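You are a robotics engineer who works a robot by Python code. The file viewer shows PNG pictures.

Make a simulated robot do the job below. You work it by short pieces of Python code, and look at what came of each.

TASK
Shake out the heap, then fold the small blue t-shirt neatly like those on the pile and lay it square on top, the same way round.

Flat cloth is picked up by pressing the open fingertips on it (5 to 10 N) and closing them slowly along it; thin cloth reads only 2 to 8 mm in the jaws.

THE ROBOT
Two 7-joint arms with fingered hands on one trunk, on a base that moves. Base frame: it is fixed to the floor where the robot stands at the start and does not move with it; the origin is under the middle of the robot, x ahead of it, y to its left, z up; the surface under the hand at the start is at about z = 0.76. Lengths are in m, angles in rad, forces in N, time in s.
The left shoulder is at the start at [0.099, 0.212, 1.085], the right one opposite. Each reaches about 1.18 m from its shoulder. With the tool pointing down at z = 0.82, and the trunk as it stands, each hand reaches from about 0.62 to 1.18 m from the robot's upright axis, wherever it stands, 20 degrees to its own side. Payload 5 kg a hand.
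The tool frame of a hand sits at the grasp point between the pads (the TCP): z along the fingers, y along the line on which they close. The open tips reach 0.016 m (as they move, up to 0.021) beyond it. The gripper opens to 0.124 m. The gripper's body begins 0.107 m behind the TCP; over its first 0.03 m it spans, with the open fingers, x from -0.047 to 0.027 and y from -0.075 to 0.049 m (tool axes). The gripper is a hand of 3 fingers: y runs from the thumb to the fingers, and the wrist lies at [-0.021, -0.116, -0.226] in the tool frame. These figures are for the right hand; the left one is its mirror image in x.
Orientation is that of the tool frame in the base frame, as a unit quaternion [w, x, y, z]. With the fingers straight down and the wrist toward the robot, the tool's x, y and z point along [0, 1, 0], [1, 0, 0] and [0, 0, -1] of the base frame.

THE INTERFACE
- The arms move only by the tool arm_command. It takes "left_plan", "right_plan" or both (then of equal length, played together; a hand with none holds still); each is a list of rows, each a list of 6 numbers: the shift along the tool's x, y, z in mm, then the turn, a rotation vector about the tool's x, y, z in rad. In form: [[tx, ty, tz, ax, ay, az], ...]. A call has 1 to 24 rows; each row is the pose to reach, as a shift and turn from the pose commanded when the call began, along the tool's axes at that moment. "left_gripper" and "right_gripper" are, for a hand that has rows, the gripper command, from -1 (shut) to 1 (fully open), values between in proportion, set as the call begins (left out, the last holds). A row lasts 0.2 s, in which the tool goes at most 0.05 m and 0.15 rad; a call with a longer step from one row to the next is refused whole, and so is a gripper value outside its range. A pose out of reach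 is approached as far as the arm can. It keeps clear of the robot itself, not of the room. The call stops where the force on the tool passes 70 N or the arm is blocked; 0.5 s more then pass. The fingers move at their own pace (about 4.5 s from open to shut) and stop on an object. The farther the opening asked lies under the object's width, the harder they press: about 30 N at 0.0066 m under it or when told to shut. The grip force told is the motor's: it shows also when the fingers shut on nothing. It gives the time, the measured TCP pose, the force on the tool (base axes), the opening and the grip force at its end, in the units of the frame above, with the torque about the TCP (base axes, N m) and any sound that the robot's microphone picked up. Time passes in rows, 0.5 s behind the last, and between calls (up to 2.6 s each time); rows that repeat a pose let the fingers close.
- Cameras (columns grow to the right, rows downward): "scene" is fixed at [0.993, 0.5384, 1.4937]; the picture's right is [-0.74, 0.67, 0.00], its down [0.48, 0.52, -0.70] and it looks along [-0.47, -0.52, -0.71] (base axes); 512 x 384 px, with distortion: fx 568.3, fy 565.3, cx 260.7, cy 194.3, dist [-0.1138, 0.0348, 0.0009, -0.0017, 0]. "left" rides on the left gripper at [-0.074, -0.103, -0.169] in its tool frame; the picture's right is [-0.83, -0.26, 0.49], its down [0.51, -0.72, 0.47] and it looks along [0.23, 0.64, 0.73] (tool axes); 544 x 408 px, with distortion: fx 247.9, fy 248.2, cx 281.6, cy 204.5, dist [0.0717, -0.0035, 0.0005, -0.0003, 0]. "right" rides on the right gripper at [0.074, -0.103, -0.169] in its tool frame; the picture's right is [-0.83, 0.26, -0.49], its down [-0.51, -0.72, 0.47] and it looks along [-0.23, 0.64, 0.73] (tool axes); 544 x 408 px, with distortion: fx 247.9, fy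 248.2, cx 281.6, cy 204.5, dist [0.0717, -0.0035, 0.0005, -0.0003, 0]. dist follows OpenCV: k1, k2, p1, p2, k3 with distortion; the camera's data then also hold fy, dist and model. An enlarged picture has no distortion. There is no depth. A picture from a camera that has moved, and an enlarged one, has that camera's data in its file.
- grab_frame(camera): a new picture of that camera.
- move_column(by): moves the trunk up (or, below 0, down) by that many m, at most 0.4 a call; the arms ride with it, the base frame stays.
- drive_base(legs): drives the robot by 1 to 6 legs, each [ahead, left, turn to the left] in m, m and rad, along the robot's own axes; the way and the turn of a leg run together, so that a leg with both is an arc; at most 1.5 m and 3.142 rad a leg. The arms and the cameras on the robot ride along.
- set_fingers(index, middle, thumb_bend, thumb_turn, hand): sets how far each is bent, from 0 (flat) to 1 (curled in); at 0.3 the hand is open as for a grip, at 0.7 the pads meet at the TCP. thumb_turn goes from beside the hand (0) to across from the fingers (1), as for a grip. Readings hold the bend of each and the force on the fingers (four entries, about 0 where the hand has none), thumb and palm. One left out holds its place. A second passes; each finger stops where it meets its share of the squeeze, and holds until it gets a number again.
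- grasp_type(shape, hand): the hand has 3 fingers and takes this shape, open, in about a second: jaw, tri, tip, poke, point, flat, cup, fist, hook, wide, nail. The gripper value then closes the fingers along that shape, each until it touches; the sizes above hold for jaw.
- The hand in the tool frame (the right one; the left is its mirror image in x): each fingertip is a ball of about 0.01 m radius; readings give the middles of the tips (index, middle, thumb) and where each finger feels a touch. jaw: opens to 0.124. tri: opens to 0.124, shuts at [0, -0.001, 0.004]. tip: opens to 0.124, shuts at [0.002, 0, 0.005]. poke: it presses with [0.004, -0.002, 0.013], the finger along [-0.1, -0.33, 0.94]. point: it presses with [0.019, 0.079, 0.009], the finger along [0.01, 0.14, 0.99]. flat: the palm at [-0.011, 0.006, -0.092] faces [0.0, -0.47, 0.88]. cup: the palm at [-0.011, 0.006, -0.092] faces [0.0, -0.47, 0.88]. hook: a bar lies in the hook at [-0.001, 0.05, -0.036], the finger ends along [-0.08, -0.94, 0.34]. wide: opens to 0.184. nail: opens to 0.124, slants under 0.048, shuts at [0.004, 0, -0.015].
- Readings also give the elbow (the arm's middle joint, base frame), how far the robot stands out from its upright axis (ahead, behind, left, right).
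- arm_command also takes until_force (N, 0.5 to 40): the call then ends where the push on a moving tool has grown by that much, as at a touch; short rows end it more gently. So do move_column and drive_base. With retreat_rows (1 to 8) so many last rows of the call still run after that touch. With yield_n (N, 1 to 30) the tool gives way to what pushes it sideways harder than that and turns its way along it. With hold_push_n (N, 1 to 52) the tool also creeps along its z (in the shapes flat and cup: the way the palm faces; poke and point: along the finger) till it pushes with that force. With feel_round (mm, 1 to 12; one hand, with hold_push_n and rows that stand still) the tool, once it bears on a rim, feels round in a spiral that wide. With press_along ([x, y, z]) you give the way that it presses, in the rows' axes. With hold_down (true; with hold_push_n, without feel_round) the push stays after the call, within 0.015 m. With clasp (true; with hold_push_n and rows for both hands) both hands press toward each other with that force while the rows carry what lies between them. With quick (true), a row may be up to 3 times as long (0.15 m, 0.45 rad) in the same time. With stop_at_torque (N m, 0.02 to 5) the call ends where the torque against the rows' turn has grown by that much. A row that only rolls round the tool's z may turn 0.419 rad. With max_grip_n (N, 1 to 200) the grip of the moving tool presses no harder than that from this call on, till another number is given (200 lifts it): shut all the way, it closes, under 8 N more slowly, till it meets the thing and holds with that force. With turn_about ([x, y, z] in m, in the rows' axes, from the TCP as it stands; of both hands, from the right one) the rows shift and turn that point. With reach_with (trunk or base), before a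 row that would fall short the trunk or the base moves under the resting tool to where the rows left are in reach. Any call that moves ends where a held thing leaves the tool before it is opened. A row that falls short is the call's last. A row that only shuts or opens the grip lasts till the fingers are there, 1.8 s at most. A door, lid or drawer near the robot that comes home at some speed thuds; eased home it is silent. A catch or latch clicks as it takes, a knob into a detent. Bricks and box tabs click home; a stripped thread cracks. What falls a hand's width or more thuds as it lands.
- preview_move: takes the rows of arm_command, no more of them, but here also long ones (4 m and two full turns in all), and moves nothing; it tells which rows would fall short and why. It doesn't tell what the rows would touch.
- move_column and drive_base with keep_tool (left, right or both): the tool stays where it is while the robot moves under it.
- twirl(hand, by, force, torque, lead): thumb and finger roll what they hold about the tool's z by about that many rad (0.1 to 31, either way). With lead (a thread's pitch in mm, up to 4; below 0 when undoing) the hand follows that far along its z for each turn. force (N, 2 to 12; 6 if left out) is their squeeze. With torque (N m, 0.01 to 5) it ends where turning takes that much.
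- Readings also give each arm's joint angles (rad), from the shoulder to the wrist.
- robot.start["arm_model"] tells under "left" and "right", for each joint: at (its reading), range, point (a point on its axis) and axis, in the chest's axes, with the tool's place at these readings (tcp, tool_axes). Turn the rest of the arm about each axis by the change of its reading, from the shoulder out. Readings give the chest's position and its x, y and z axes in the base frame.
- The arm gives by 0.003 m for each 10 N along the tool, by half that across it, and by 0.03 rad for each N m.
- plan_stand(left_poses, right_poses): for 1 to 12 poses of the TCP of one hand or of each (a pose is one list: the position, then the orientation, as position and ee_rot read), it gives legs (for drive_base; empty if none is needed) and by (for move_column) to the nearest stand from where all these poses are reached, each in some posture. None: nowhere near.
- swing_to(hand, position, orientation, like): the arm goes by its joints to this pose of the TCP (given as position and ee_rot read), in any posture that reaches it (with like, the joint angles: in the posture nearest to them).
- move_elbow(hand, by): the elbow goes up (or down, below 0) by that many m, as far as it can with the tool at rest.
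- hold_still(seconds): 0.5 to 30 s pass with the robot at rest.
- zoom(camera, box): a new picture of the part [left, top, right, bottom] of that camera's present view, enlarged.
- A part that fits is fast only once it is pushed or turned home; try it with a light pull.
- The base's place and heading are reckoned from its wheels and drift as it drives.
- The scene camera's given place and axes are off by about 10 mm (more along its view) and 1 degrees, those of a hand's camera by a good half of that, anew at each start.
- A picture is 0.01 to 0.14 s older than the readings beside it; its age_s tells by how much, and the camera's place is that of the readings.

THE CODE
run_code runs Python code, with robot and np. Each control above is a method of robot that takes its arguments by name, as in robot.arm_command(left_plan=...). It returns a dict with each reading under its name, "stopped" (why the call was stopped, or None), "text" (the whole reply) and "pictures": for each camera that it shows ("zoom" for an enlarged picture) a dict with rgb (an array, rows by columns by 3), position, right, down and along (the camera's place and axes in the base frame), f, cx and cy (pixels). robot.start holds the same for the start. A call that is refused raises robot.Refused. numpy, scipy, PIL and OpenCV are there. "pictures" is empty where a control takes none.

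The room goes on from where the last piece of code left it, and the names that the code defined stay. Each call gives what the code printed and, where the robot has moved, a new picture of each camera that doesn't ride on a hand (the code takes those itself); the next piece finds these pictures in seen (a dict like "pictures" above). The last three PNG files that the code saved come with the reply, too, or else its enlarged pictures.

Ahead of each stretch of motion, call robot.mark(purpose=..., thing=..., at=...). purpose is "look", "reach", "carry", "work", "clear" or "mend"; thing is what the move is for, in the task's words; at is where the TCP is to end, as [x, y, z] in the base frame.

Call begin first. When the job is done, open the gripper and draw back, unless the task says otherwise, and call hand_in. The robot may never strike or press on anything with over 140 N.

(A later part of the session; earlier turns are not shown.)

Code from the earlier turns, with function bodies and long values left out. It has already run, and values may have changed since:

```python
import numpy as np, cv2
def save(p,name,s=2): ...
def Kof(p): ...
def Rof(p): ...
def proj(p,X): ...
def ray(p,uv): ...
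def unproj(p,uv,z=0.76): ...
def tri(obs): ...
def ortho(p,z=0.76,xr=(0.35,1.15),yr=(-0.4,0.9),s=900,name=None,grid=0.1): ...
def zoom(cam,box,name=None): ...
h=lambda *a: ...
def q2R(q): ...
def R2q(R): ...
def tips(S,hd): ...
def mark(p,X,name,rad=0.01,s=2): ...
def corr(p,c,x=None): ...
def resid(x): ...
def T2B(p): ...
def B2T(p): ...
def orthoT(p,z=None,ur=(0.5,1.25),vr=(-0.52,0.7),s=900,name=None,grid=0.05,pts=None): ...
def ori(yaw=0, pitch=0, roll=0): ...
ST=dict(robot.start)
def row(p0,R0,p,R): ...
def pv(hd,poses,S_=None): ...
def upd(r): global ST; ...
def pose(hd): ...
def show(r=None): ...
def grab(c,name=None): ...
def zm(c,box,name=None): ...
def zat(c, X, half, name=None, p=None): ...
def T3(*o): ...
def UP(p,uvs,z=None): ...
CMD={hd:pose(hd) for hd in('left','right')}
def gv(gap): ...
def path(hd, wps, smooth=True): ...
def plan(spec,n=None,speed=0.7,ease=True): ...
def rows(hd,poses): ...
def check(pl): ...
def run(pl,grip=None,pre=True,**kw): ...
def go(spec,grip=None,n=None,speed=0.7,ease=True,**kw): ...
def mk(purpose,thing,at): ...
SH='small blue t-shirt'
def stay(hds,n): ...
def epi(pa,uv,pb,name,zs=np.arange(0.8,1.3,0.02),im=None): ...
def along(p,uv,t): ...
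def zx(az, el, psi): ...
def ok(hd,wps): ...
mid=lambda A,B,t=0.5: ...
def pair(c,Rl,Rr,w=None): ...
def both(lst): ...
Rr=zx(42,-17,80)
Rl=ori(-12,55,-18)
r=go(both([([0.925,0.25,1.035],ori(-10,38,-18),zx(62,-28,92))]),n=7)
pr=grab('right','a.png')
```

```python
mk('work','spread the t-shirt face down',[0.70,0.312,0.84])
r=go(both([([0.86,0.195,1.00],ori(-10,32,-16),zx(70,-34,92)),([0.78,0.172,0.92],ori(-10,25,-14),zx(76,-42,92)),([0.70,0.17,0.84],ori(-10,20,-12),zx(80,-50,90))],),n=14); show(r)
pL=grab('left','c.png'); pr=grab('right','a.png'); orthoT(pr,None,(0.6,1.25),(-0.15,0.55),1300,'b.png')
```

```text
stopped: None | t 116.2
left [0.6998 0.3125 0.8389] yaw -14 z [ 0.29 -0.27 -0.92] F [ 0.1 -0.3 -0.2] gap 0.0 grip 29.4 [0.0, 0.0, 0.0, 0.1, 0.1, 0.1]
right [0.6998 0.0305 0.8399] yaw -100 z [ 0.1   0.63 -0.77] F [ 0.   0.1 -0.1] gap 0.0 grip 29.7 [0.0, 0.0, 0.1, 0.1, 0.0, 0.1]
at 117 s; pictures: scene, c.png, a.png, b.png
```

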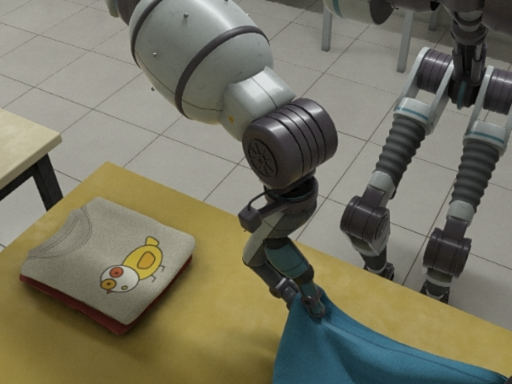

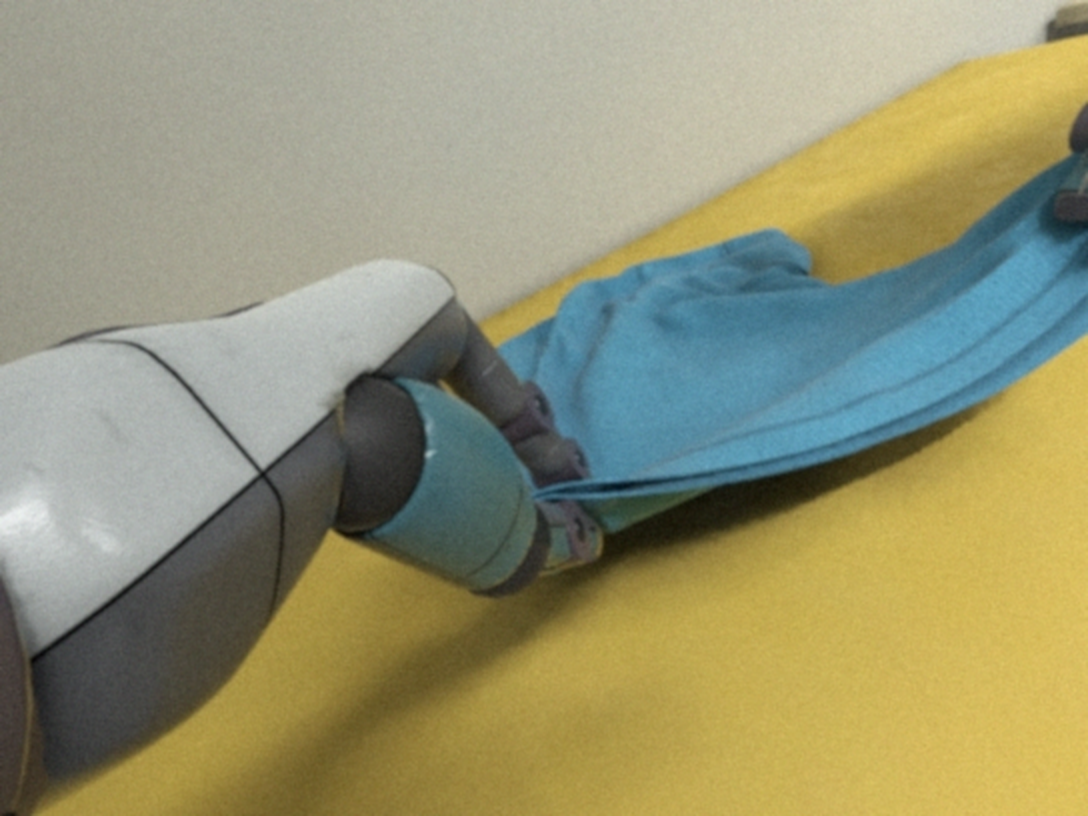

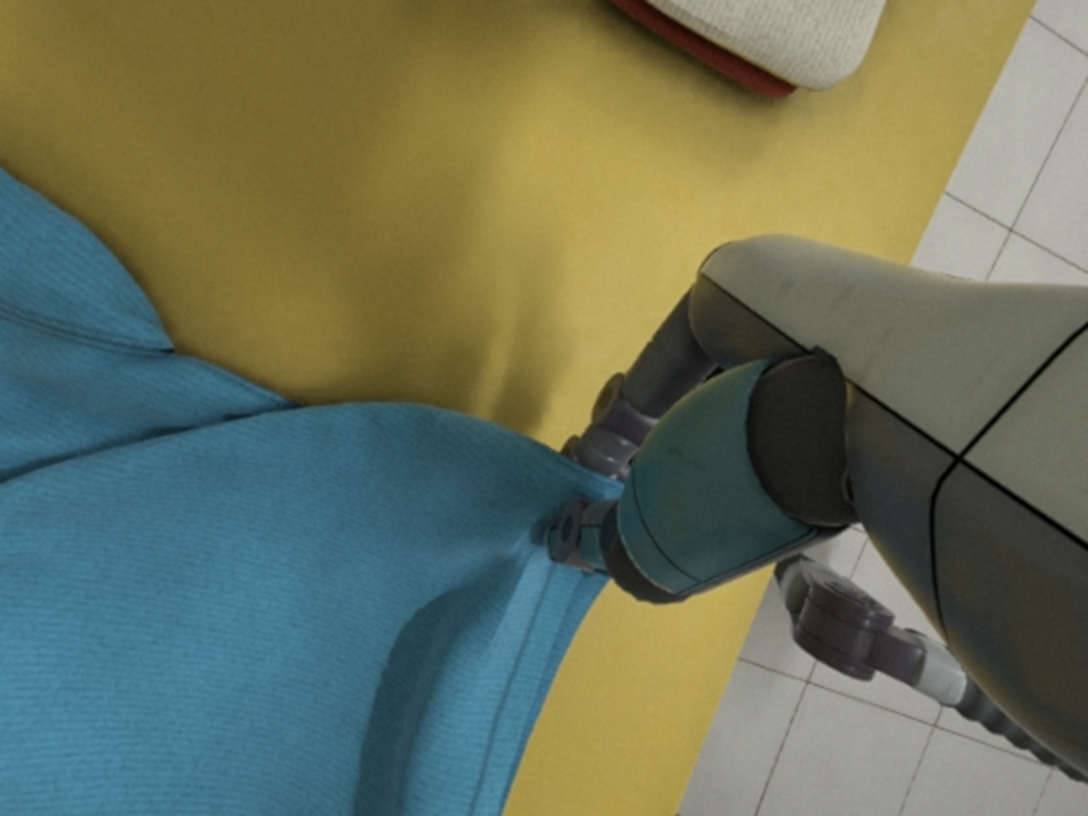

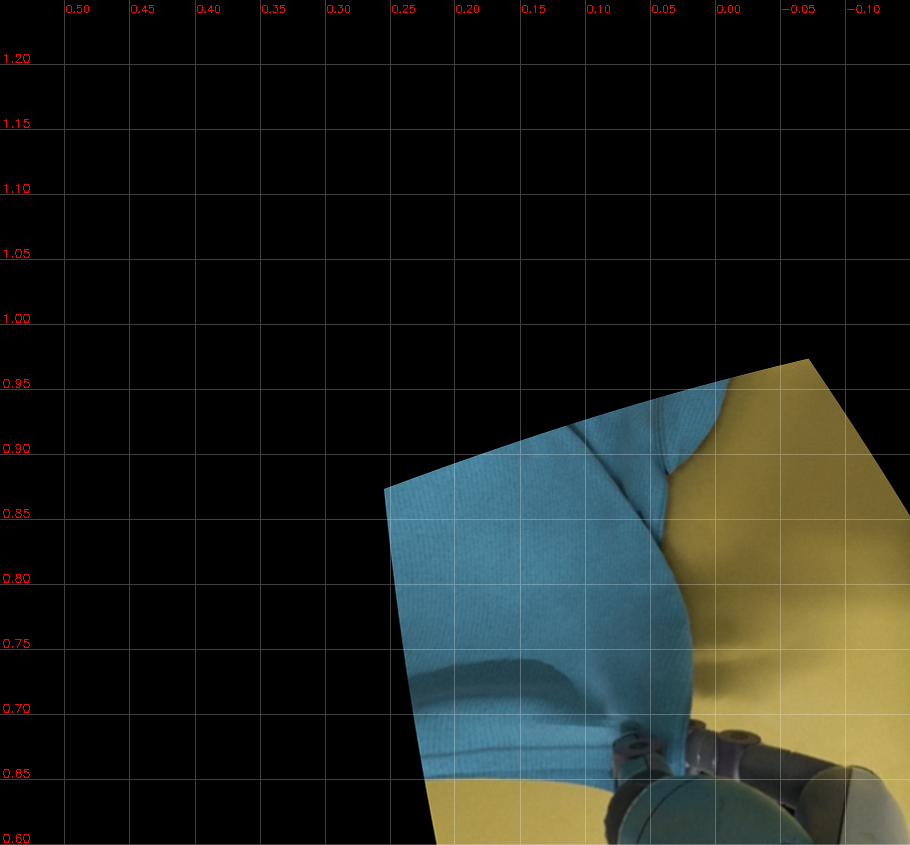

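```python
zl=zm('left',[230,95,450,260],'a.png'); orthoT(zl,0.768,(0.6,1.25),(-0.15,0.55),1300,'b.png'); zr=zm('right',[0,70,260,300],'c.png')
```

```text
at 117 s; pictures: a.png, b.png, c.png
```

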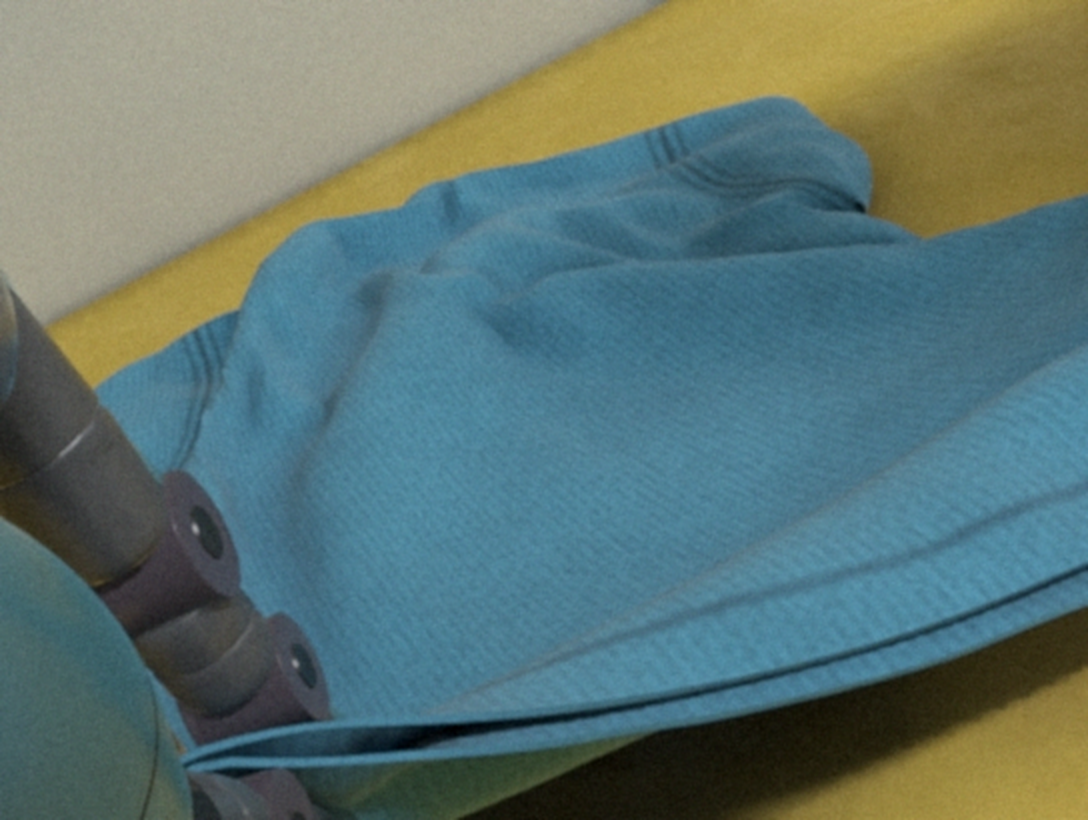

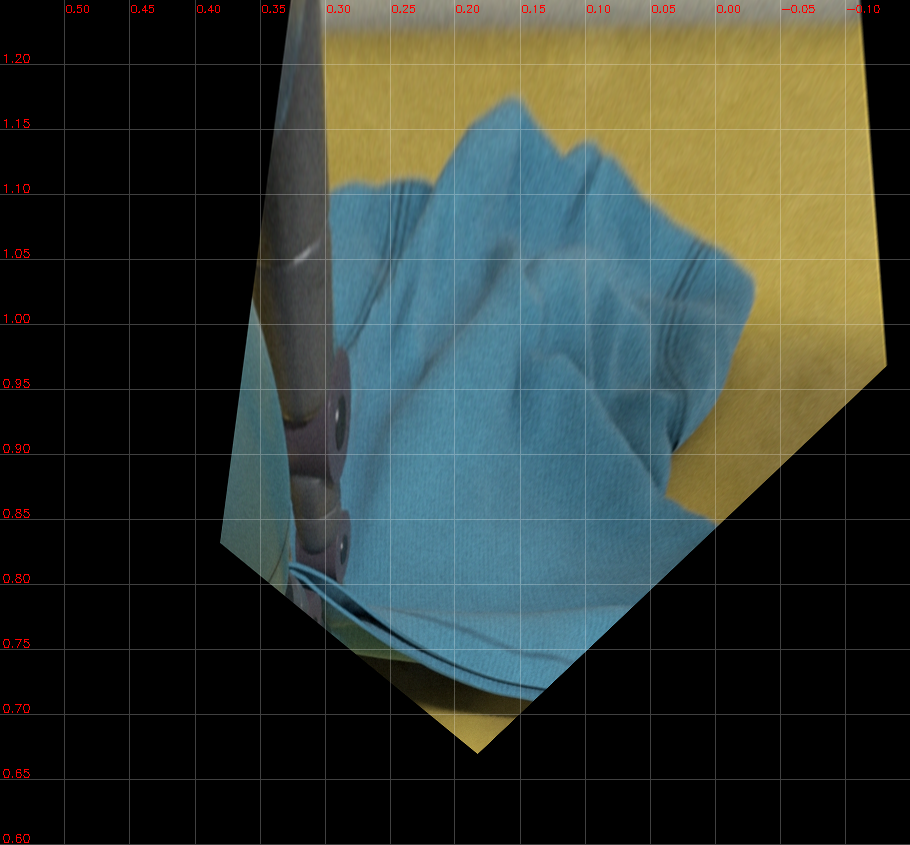

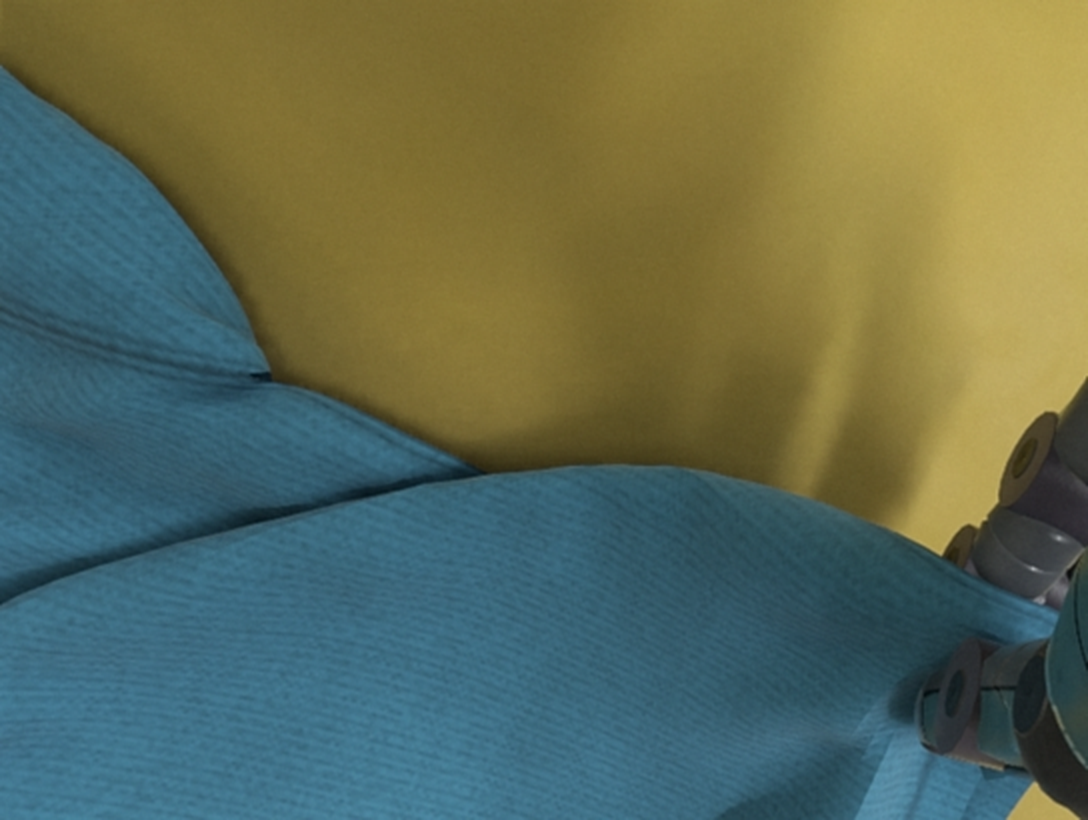

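```python
mk('work','spread the t-shirt face down',[0.665,0.314,0.79])
r=go({'left':[([0.665,0.316,0.79],ori(-10,18,-10))],'right':[([0.655,0.026,0.797],zx(80,-56,90))]},n=6); show(r)
pL=grab('left','c.png'); pr=grab('right','a.png')
```

```text
stopped: None | t 118.1
left [0.6651 0.3162 0.789 ] yaw -13 z [ 0.27 -0.23 -0.94] F [ 0.3 -0.5  0. ] gap 0.0 grip 30.1 [0.0, 0.0, 0.0, 0.0, 0.0, 0.0]
right [0.655  0.028  0.7972] yaw -100 z [ 0.1   0.55 -0.83] F [ 0.3 -0.2  0. ] gap 0.0 grip 29.7 [0.0, 0.0, 0.0, 0.0, 0.0, 0.0]
at 119 s; pictures: scene, c.png, a.png
```

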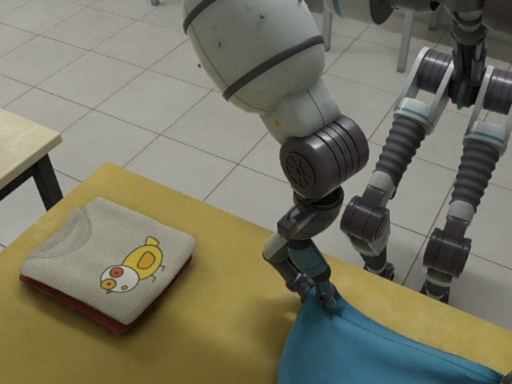

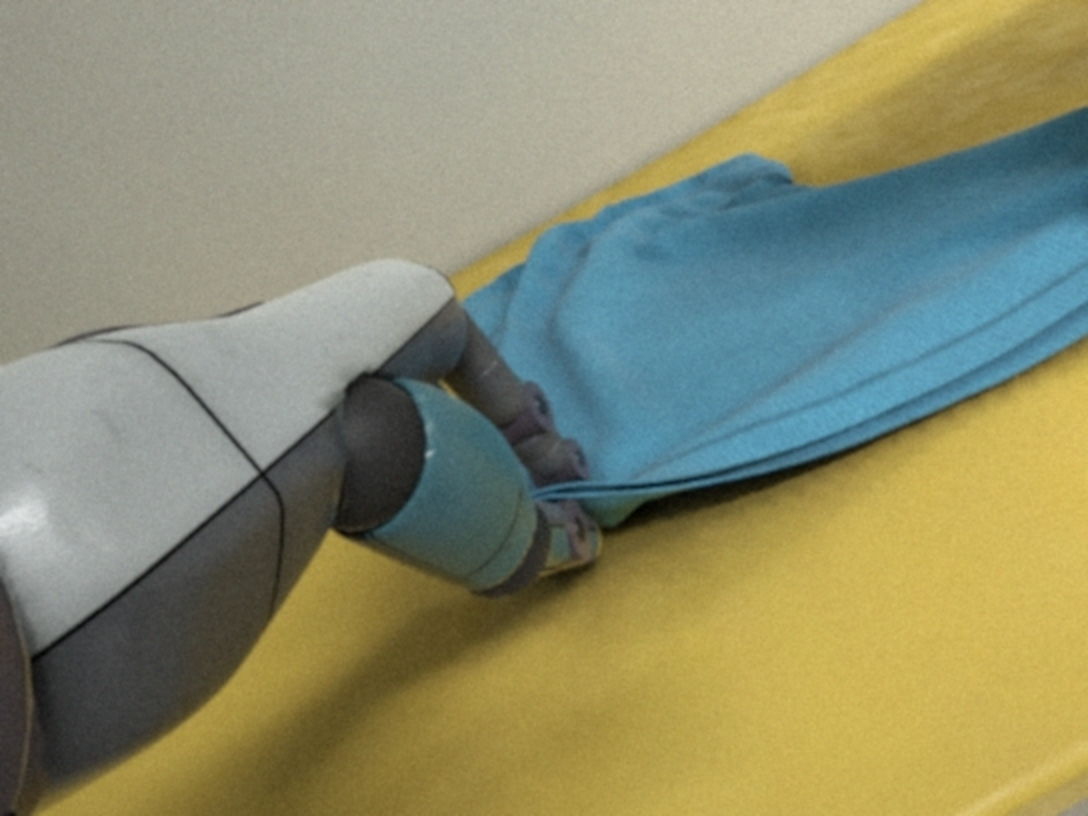

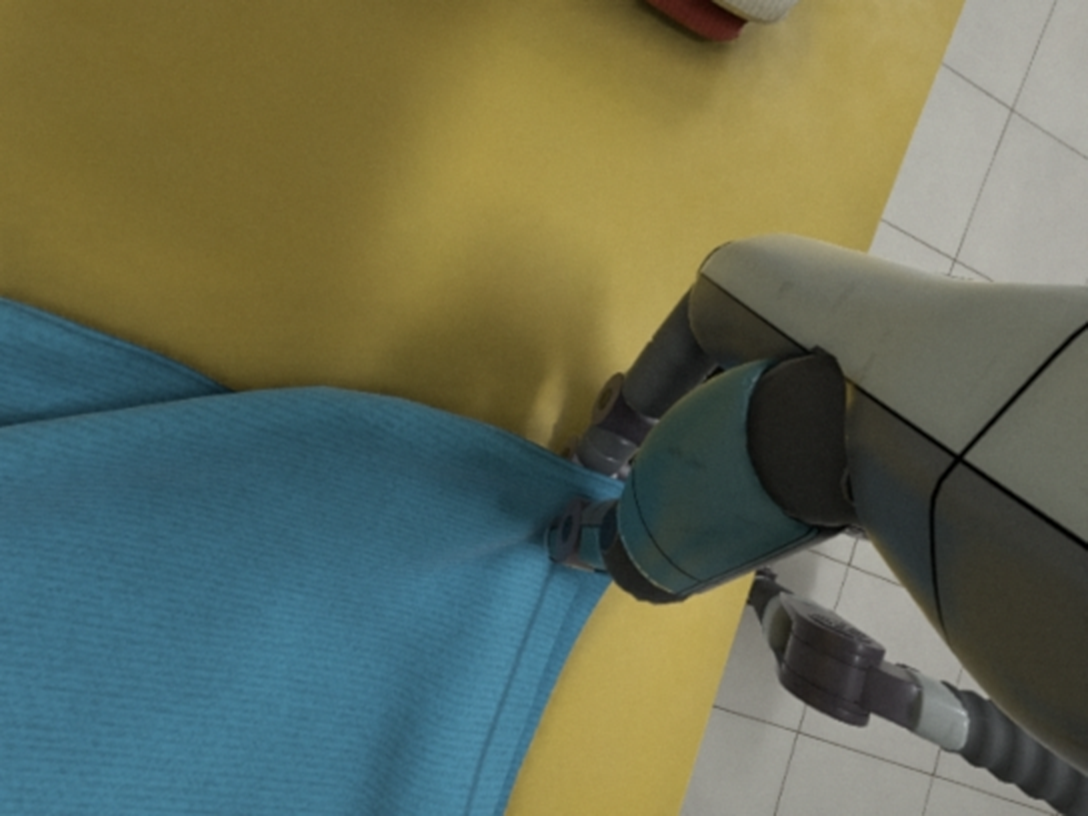

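```python
mk('clear',SH+' (hem corners)',[0.65,0.35,0.85])
pl=plan({'left':[([0.645,0.335,0.81],None),([0.65,0.36,0.87],ori(-15,15,-8))],'right':[([0.645,-0.005,0.812],None),([0.655,-0.04,0.88],zx(78,-60,80))]},n=7)
for hd in pl: pl[hd]=[CMD[hd]]*6+pl[hd]
r=run(pl,grip={'left':0.035,'right':0.035}); show(r)
pL=grab('left','c.png'); pr=grab('right','a.png')
```

```text
stopped: None | t 122.4
left [0.6496 0.3599 0.8693] yaw -17 z [ 0.22 -0.2  -0.96] F [ 0.3 -0.3  0.1] gap 0.0343 grip 0.2 [0.0, 0.1, 0.0, 0.1, 0.0, 0.0]
right [ 0.6554 -0.0377  0.8801] yaw -93 z [ 0.1   0.49 -0.87] F [ 0.3 -0.1  0.1] gap 0.0355 grip 0.2 [0.0, 0.0, 0.0, 0.1, 0.0, 0.0]
at 122 s; pictures: scene, c.png, a.png
```

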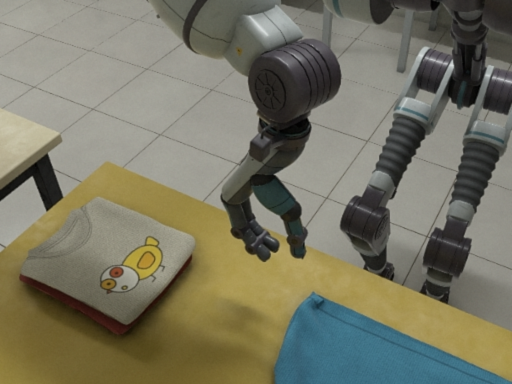

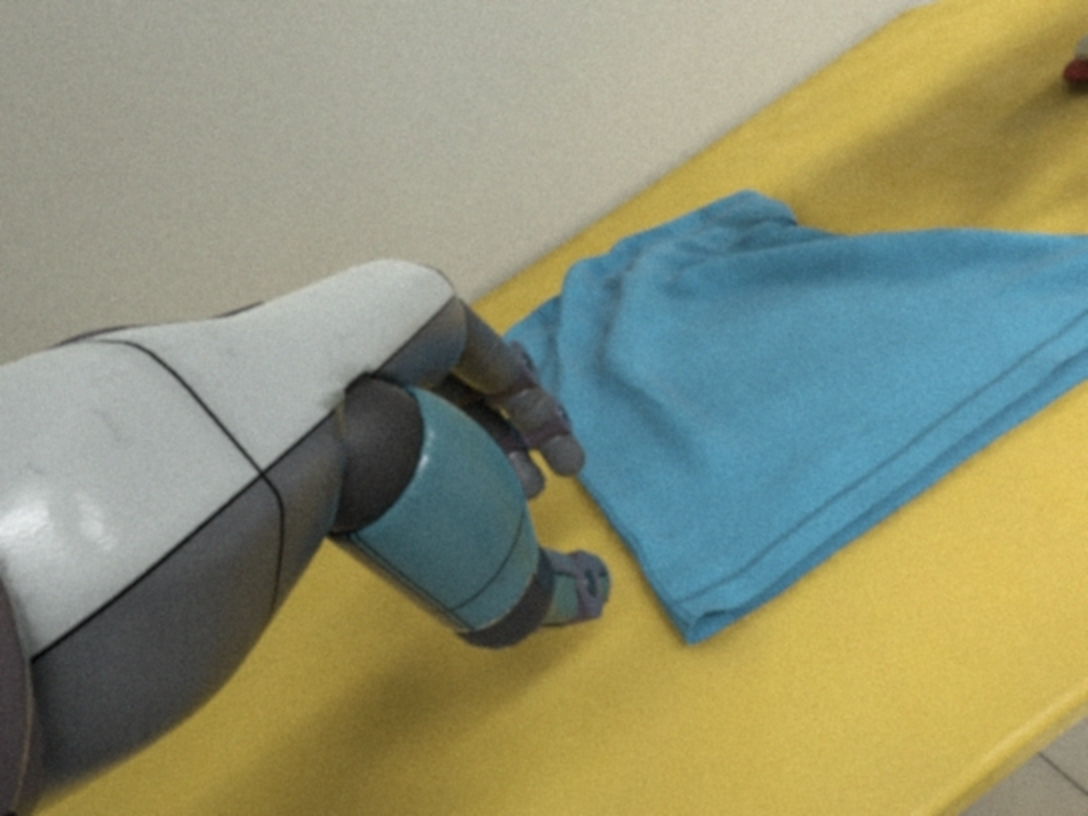

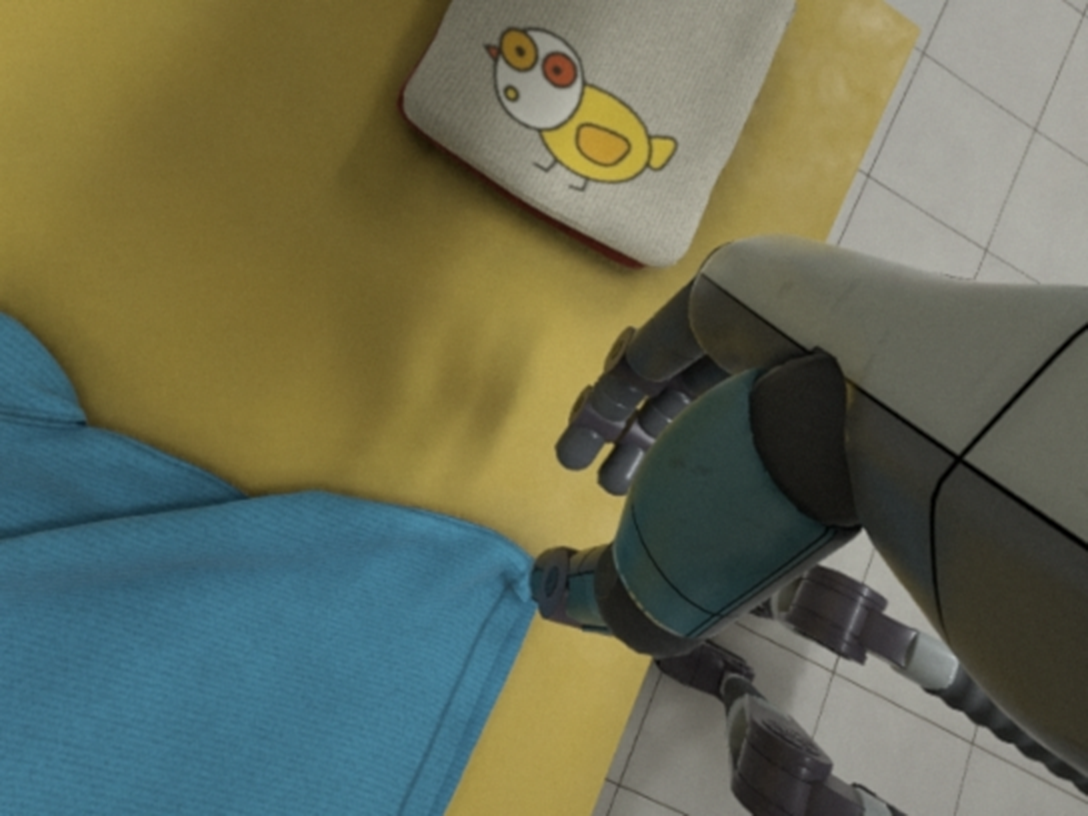

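```python
mk('reach',SH+' (sleeves)',[0.95,-0.02,0.78])
pl=plan({'left':[([0.80,0.41,0.96],ori(-38,8,-4)),([0.97,0.41,0.97],ori(-62,0,0))],'right':[([0.77,-0.08,0.98],ori(-20,-12,8)),([0.93,-0.07,0.97],ori(58,0,0))]},n=22)
r=run(pl,grip={'left':0.045,'right':0.045}); show(r); print(ST['left_joint angles'],ST['right_joint angles'])
pL=grab('left'); pr=grab('right')
orthoT(pL,0.768,(0.55,1.22),(-0.15,0.55),1300,'a.png'); orthoT(pr,0.768,(0.55,1.22),(-0.15,0.55),1300,'b.png'); save(pL,'c.png')
```

```text
stopped: None | t 127.5
left [0.9691 0.4101 0.9694] yaw -62 z [ 0. -0. -1.] F [0.2 0.3 0.1] gap 0.0427 grip 0.0 [0.0, 0.0, 0.1, 0.0, 0.0, 0.0]
right [ 0.9297 -0.0663  0.9704] yaw 58 z [-0. -0. -1.] F [-0.1 -0.3 -0.1] gap 0.044 grip 0.1 [0.1, 0.0, 0.0, 0.0, 0.0, 0.1]
[-0.681, 2.44, 1.257, 0.815, 2.372, -1.257, -1.073] [2.351, 0.593, -1.581, 1.253, 1.909, -1.079, -0.407]
at 127 s; pictures: scene, a.png, b.png, c.png
```

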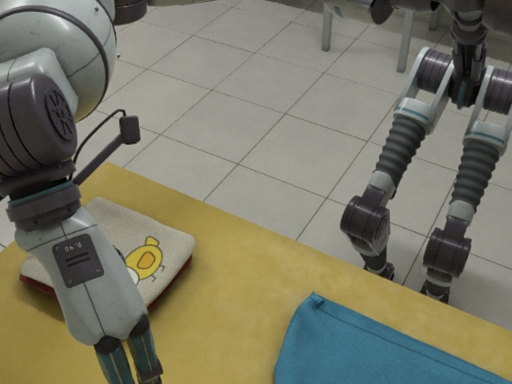

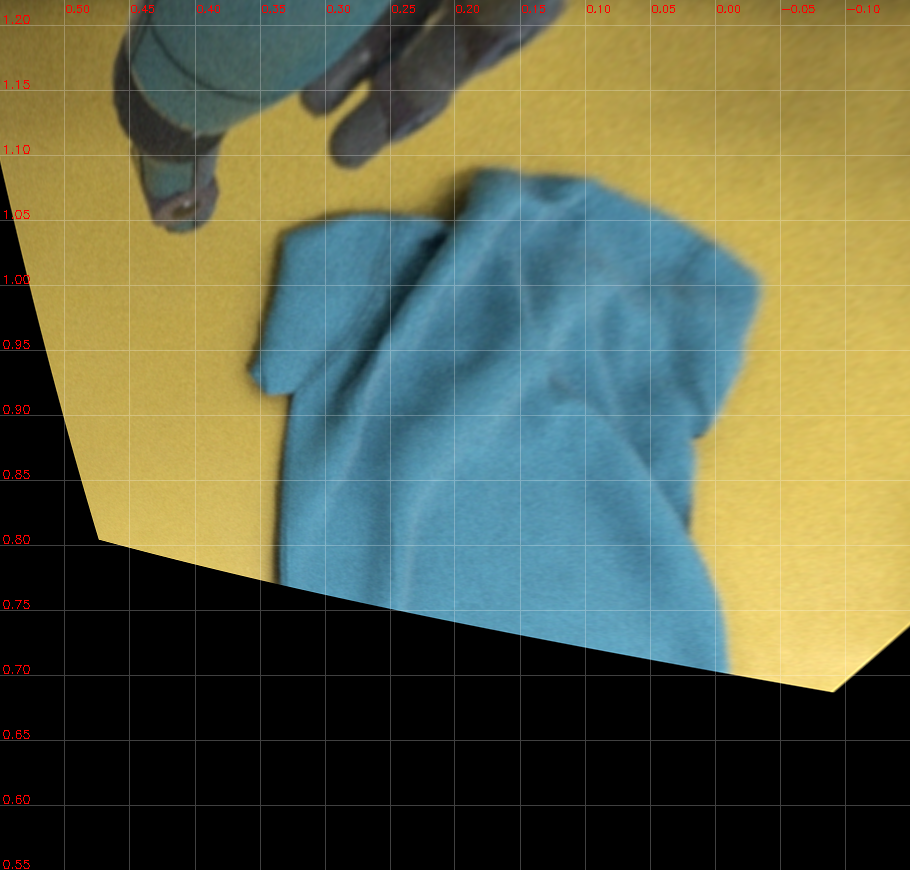

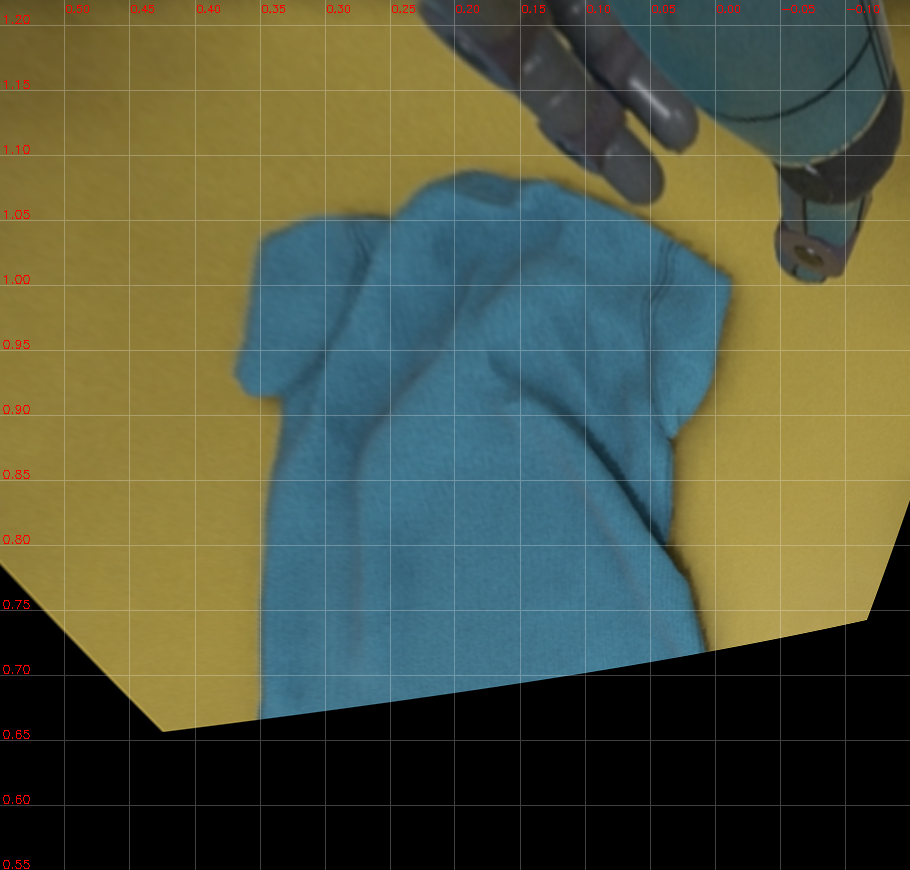

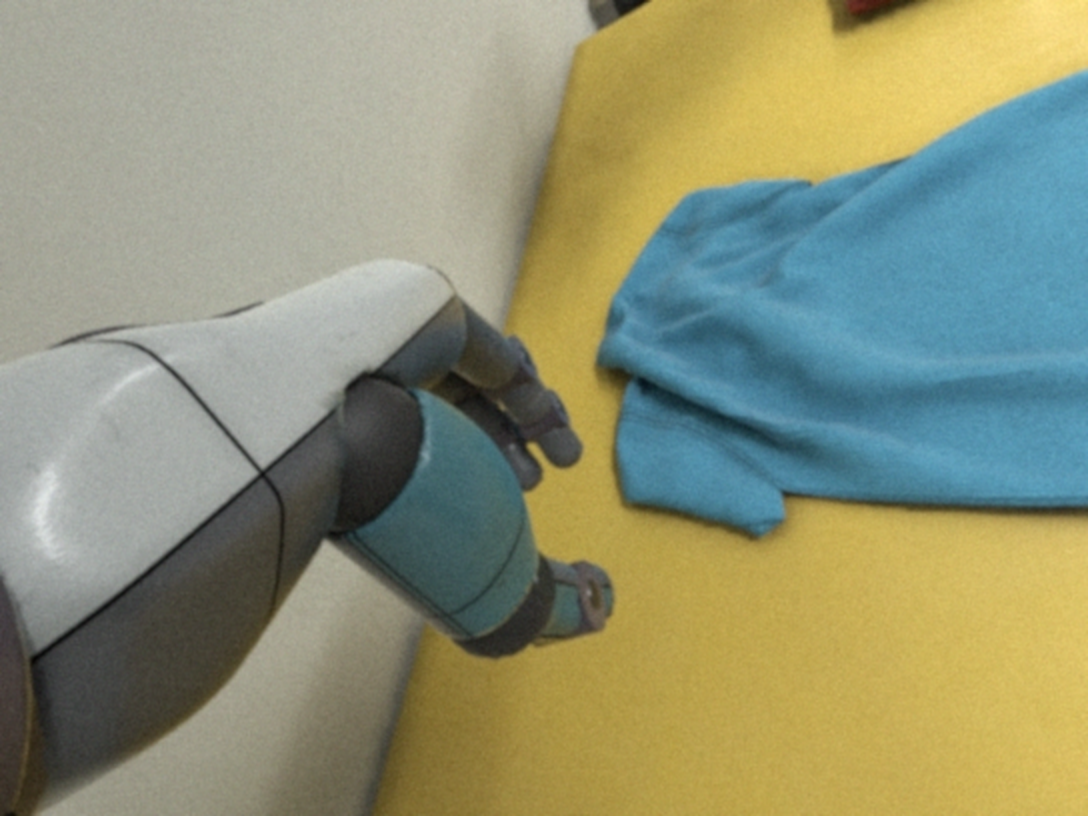

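```python
zl=zat('left',[0.98,0.31,0.77],0.12,'a.png'); zr=zat('right',[0.96,0.03,0.77],0.12,'b.png'); zr2=zat('right',[0.98,0.25,0.77],0.15,'c.png')
```

```text
at 127 s; pictures: a.png, b.png, c.png
```

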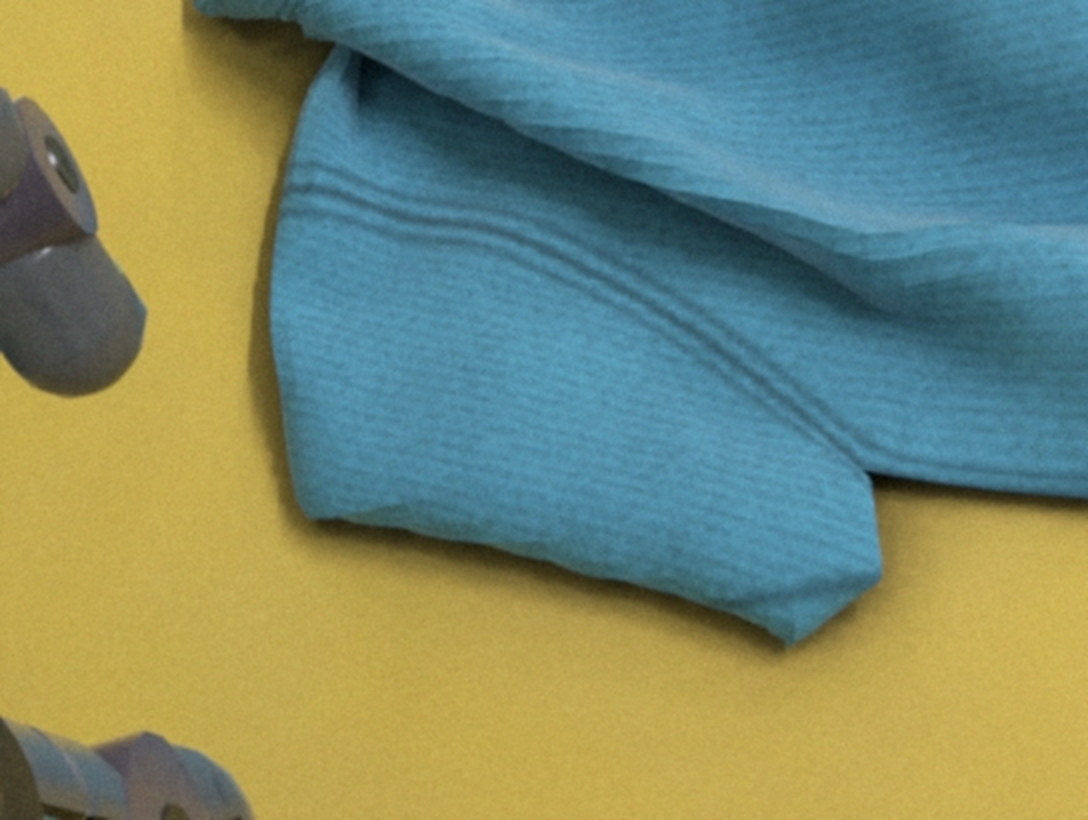

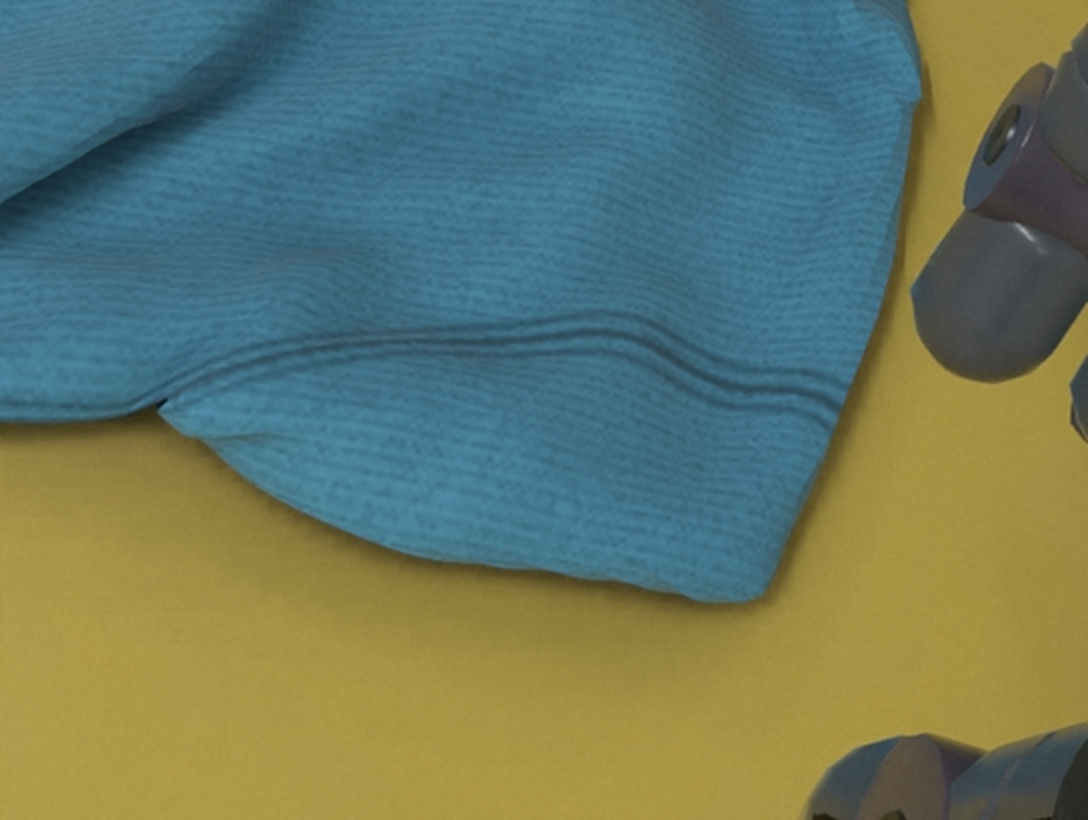

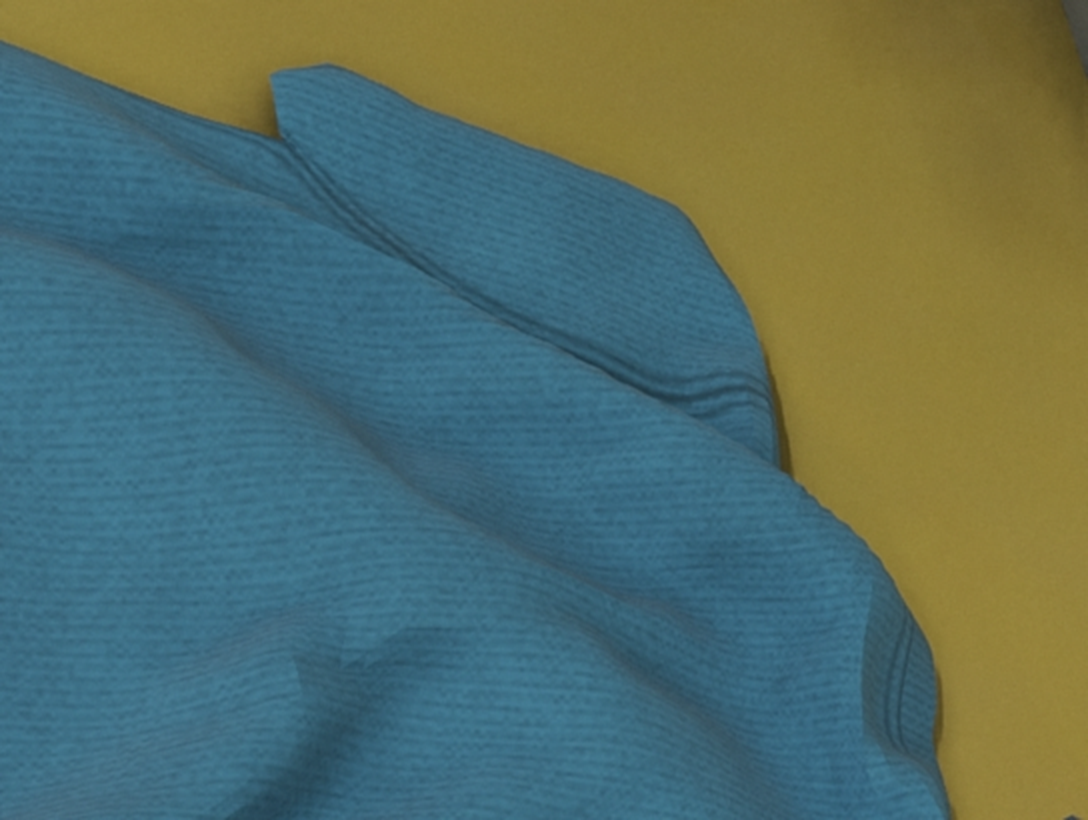

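```python
print(T3((zl,(312,520)),(zr2,(680,208))),T3((zl,(868,470)),(zr2,(278,138))),T3((zl,(282,200)),(zr2,(772,395))))
GL=np.array([1.012,0.307,0.795]); GR=np.array([0.982,0.020,0.795])
Rl=ori(-74,3); Rr=ori(74,3)
pl=plan({'left':[(GL+[0,0.015,0.07],Rl),(GL,Rl)],'right':[(GR+[0,-0.015,0.07],Rr),(GR,Rr)]},n=10)
print(check(pl)[:300])
```

```text
(array([1.0313, 0.336 , 0.7779]), array([0.0003, 0.0003])) (array([0.9158, 0.3261, 0.7737]), array([0.0011, 0.0011])) (array([1.0441, 0.258 , 0.786 ]), array([0.0005, 0.0005]))
left hand would fall short: row 4, 5, 6, 7, 8, 9, 10 (row 4: joint 2 at its end (1 is at the shoulder); short by 0.009 m and 0.017 rad; another posture of the arm reaches the last pose; with reach_with the robot looks for a place from which the rows are in reach)
left fingertips at the last pose, as
at 127 s; pictures: scene
```

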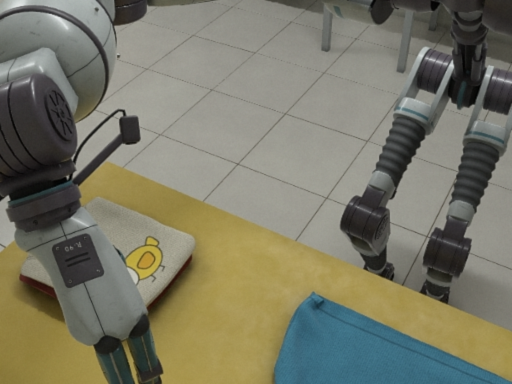

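```python
def okb(hd,wps,du,dv,n=24):
    pl=plan({hd:[(np.array(p,float)-[du,dv,0],R) for p,R in wps]},n=n,ease=False); tx=check(pl)
    return 'ok' if tx.startswith('every') else tx[tx.find('row'):][:120]
for du,dv in ((0.05,0),(0.08,0),(0.1,0),(0.1,0.05),(0.13,0.05)):
    print(du,dv)
    print(' L sleeve',okb('left',[(GL,Rl),([1.012,0.36,0.8],Rl),([1.012,0.19,0.8],ori(-55))],du,dv))
    print(' L hem',okb('left',[([0.66,0.31,0.78],ori(-80)),([0.66,0.22,0.78],ori(-80))],du,dv))
    print(' L collar',okb('left',[([1.06,0.25,0.78],ori(-25)),([0.85,0.25,0.95],ori(-25)),([0.64,0.25,0.8],ori(-25))],du,dv))
    print(' R sleeve',okb('right',[(GR,Rr),([1.01,0.0,0.8],Rr),([1.01,0.16,0.8],ori(55))],du,dv))
    print(' R hem',okb('right',[([0.66,0.03,0.78],ori(80)),([0.66,0.13,0.78],ori(80))],du,dv))
    print(' R collar',okb('right',[([1.06,0.10,0.78],ori(25)),([0.85,0.10,0.95],ori(25)),([0.64,0.10,0.8],ori(25))],du,dv))
```

```text
0.05 0
 L sleeve ok
 L hem ok
 L collar ok
 R sleeve ok
 R hem ok
 R collar ok
0.08 0
 L sleeve ok
 L hem ok
 L collar ok
 R sleeve ok
 R hem ok
 R collar ok
0.1 0
 L sleeve ok
 L hem ok
 L collar row 24 (row 24: joint 4 at its end (1 is at the shoulder); short by 0.02 m and 0.0 rad; the last pose is in reach with t
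 R sleeve ok
 R hem ok
 R collar ok
0.1 0.05
 L sleeve ok
 L hem ok
 L collar row 24 (row 24: joint 4 at its end (1 is at the shoulder); short by 0.032 m and 0.0 rad; the last pose is in reach with 
 R sleeve ok
 R hem ok
 R collar ok
0.13 0.05
 L sleeve ok
 L hem ok
 L collar row 23, 24 (row 23: joint 4 at its end (1 is at the shoulder); short by 0.033 m and 0.0 rad; the last pose is in reach w
 R sleeve ok
 R hem ok
 R collar row 24 (row 24: joint 4 at its end (1 is at the shoulder); short by 0.011 m and 0.0 rad; the last pose is in reach with
at 127 s; pictures: scene
```

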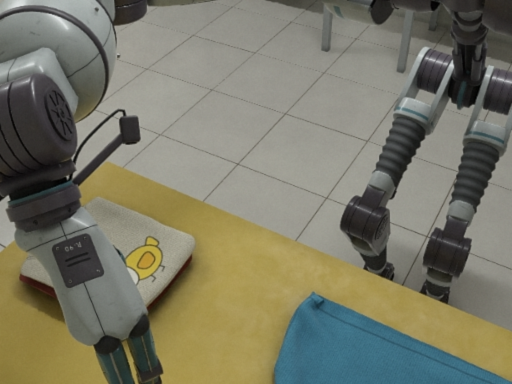

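```python
mk('reach',SH+' (sleeves)',GL)
r=upd(robot.drive_base(legs=[[0.06,0,0.0]])); CMD={hd:pose(hd) for hd in('left','right')}; print(ST['robot x, y, heading']); show(r)
pl=plan({'left':[(GL+[0,0.012,0.08],Rl),(GL+[0,0,0.02],Rl)],'right':[(GR+[0,-0.012,0.08],Rr),(GR+[0,0,0.02],Rr)]},n=9)
r=run(pl,grip={'left':0.04,'right':0.04}); show(r)
zl=zat('left',GL-[0,0,0.02],0.09,'a.png'); zr=zat('right',GR-[0,0,0.02],0.09,'b.png')
def drop(hd,z=0.775):
    t=B2T(tips(ST,hd)); t[:,2]=z; return T2B(t)
mark(zl,drop('left'),'a.png'); mark(zr,drop('right'),'b.png')
```

```text
[0.0525, 0.0573, 0.293]
stopped: None | t 129.1
left [1.0286 0.4093 0.9709] yaw -62 z [ 0.  0. -1.] F [-0.3 -0.1  0.4] gap 0.0427 grip 0.1 [0.0, 0.0, 0.0, 0.0, 0.1, 0.0]
right [ 0.989  -0.0676  0.9716] yaw 58 z [ 0.  0. -1.] F [-0.4  0.2  0.2] gap 0.044 grip 0.0 [0.1, 0.1, 0.1, 0.1, 0.0, 0.1]
stopped: None | t 131.3
left [1.0128 0.3073 0.8137] yaw -74 z [ 0.01 -0.05 -1.  ] F [ 0.   0.1 -0.2] gap 0.0401 grip 0.0 [0.0, 0.1, 0.1, 0.0, 0.0, 0.1]
right [0.9835 0.02   0.8137] yaw 74 z [ 0.01  0.05 -1.  ] F [ 0.1 -0.   0.2] gap 0.0382 grip 0.0 [0.0, 0.0, 0.0, 0.0, 0.1, 0.0]
at 131 s; pictures: scene, a.png, b.png
```

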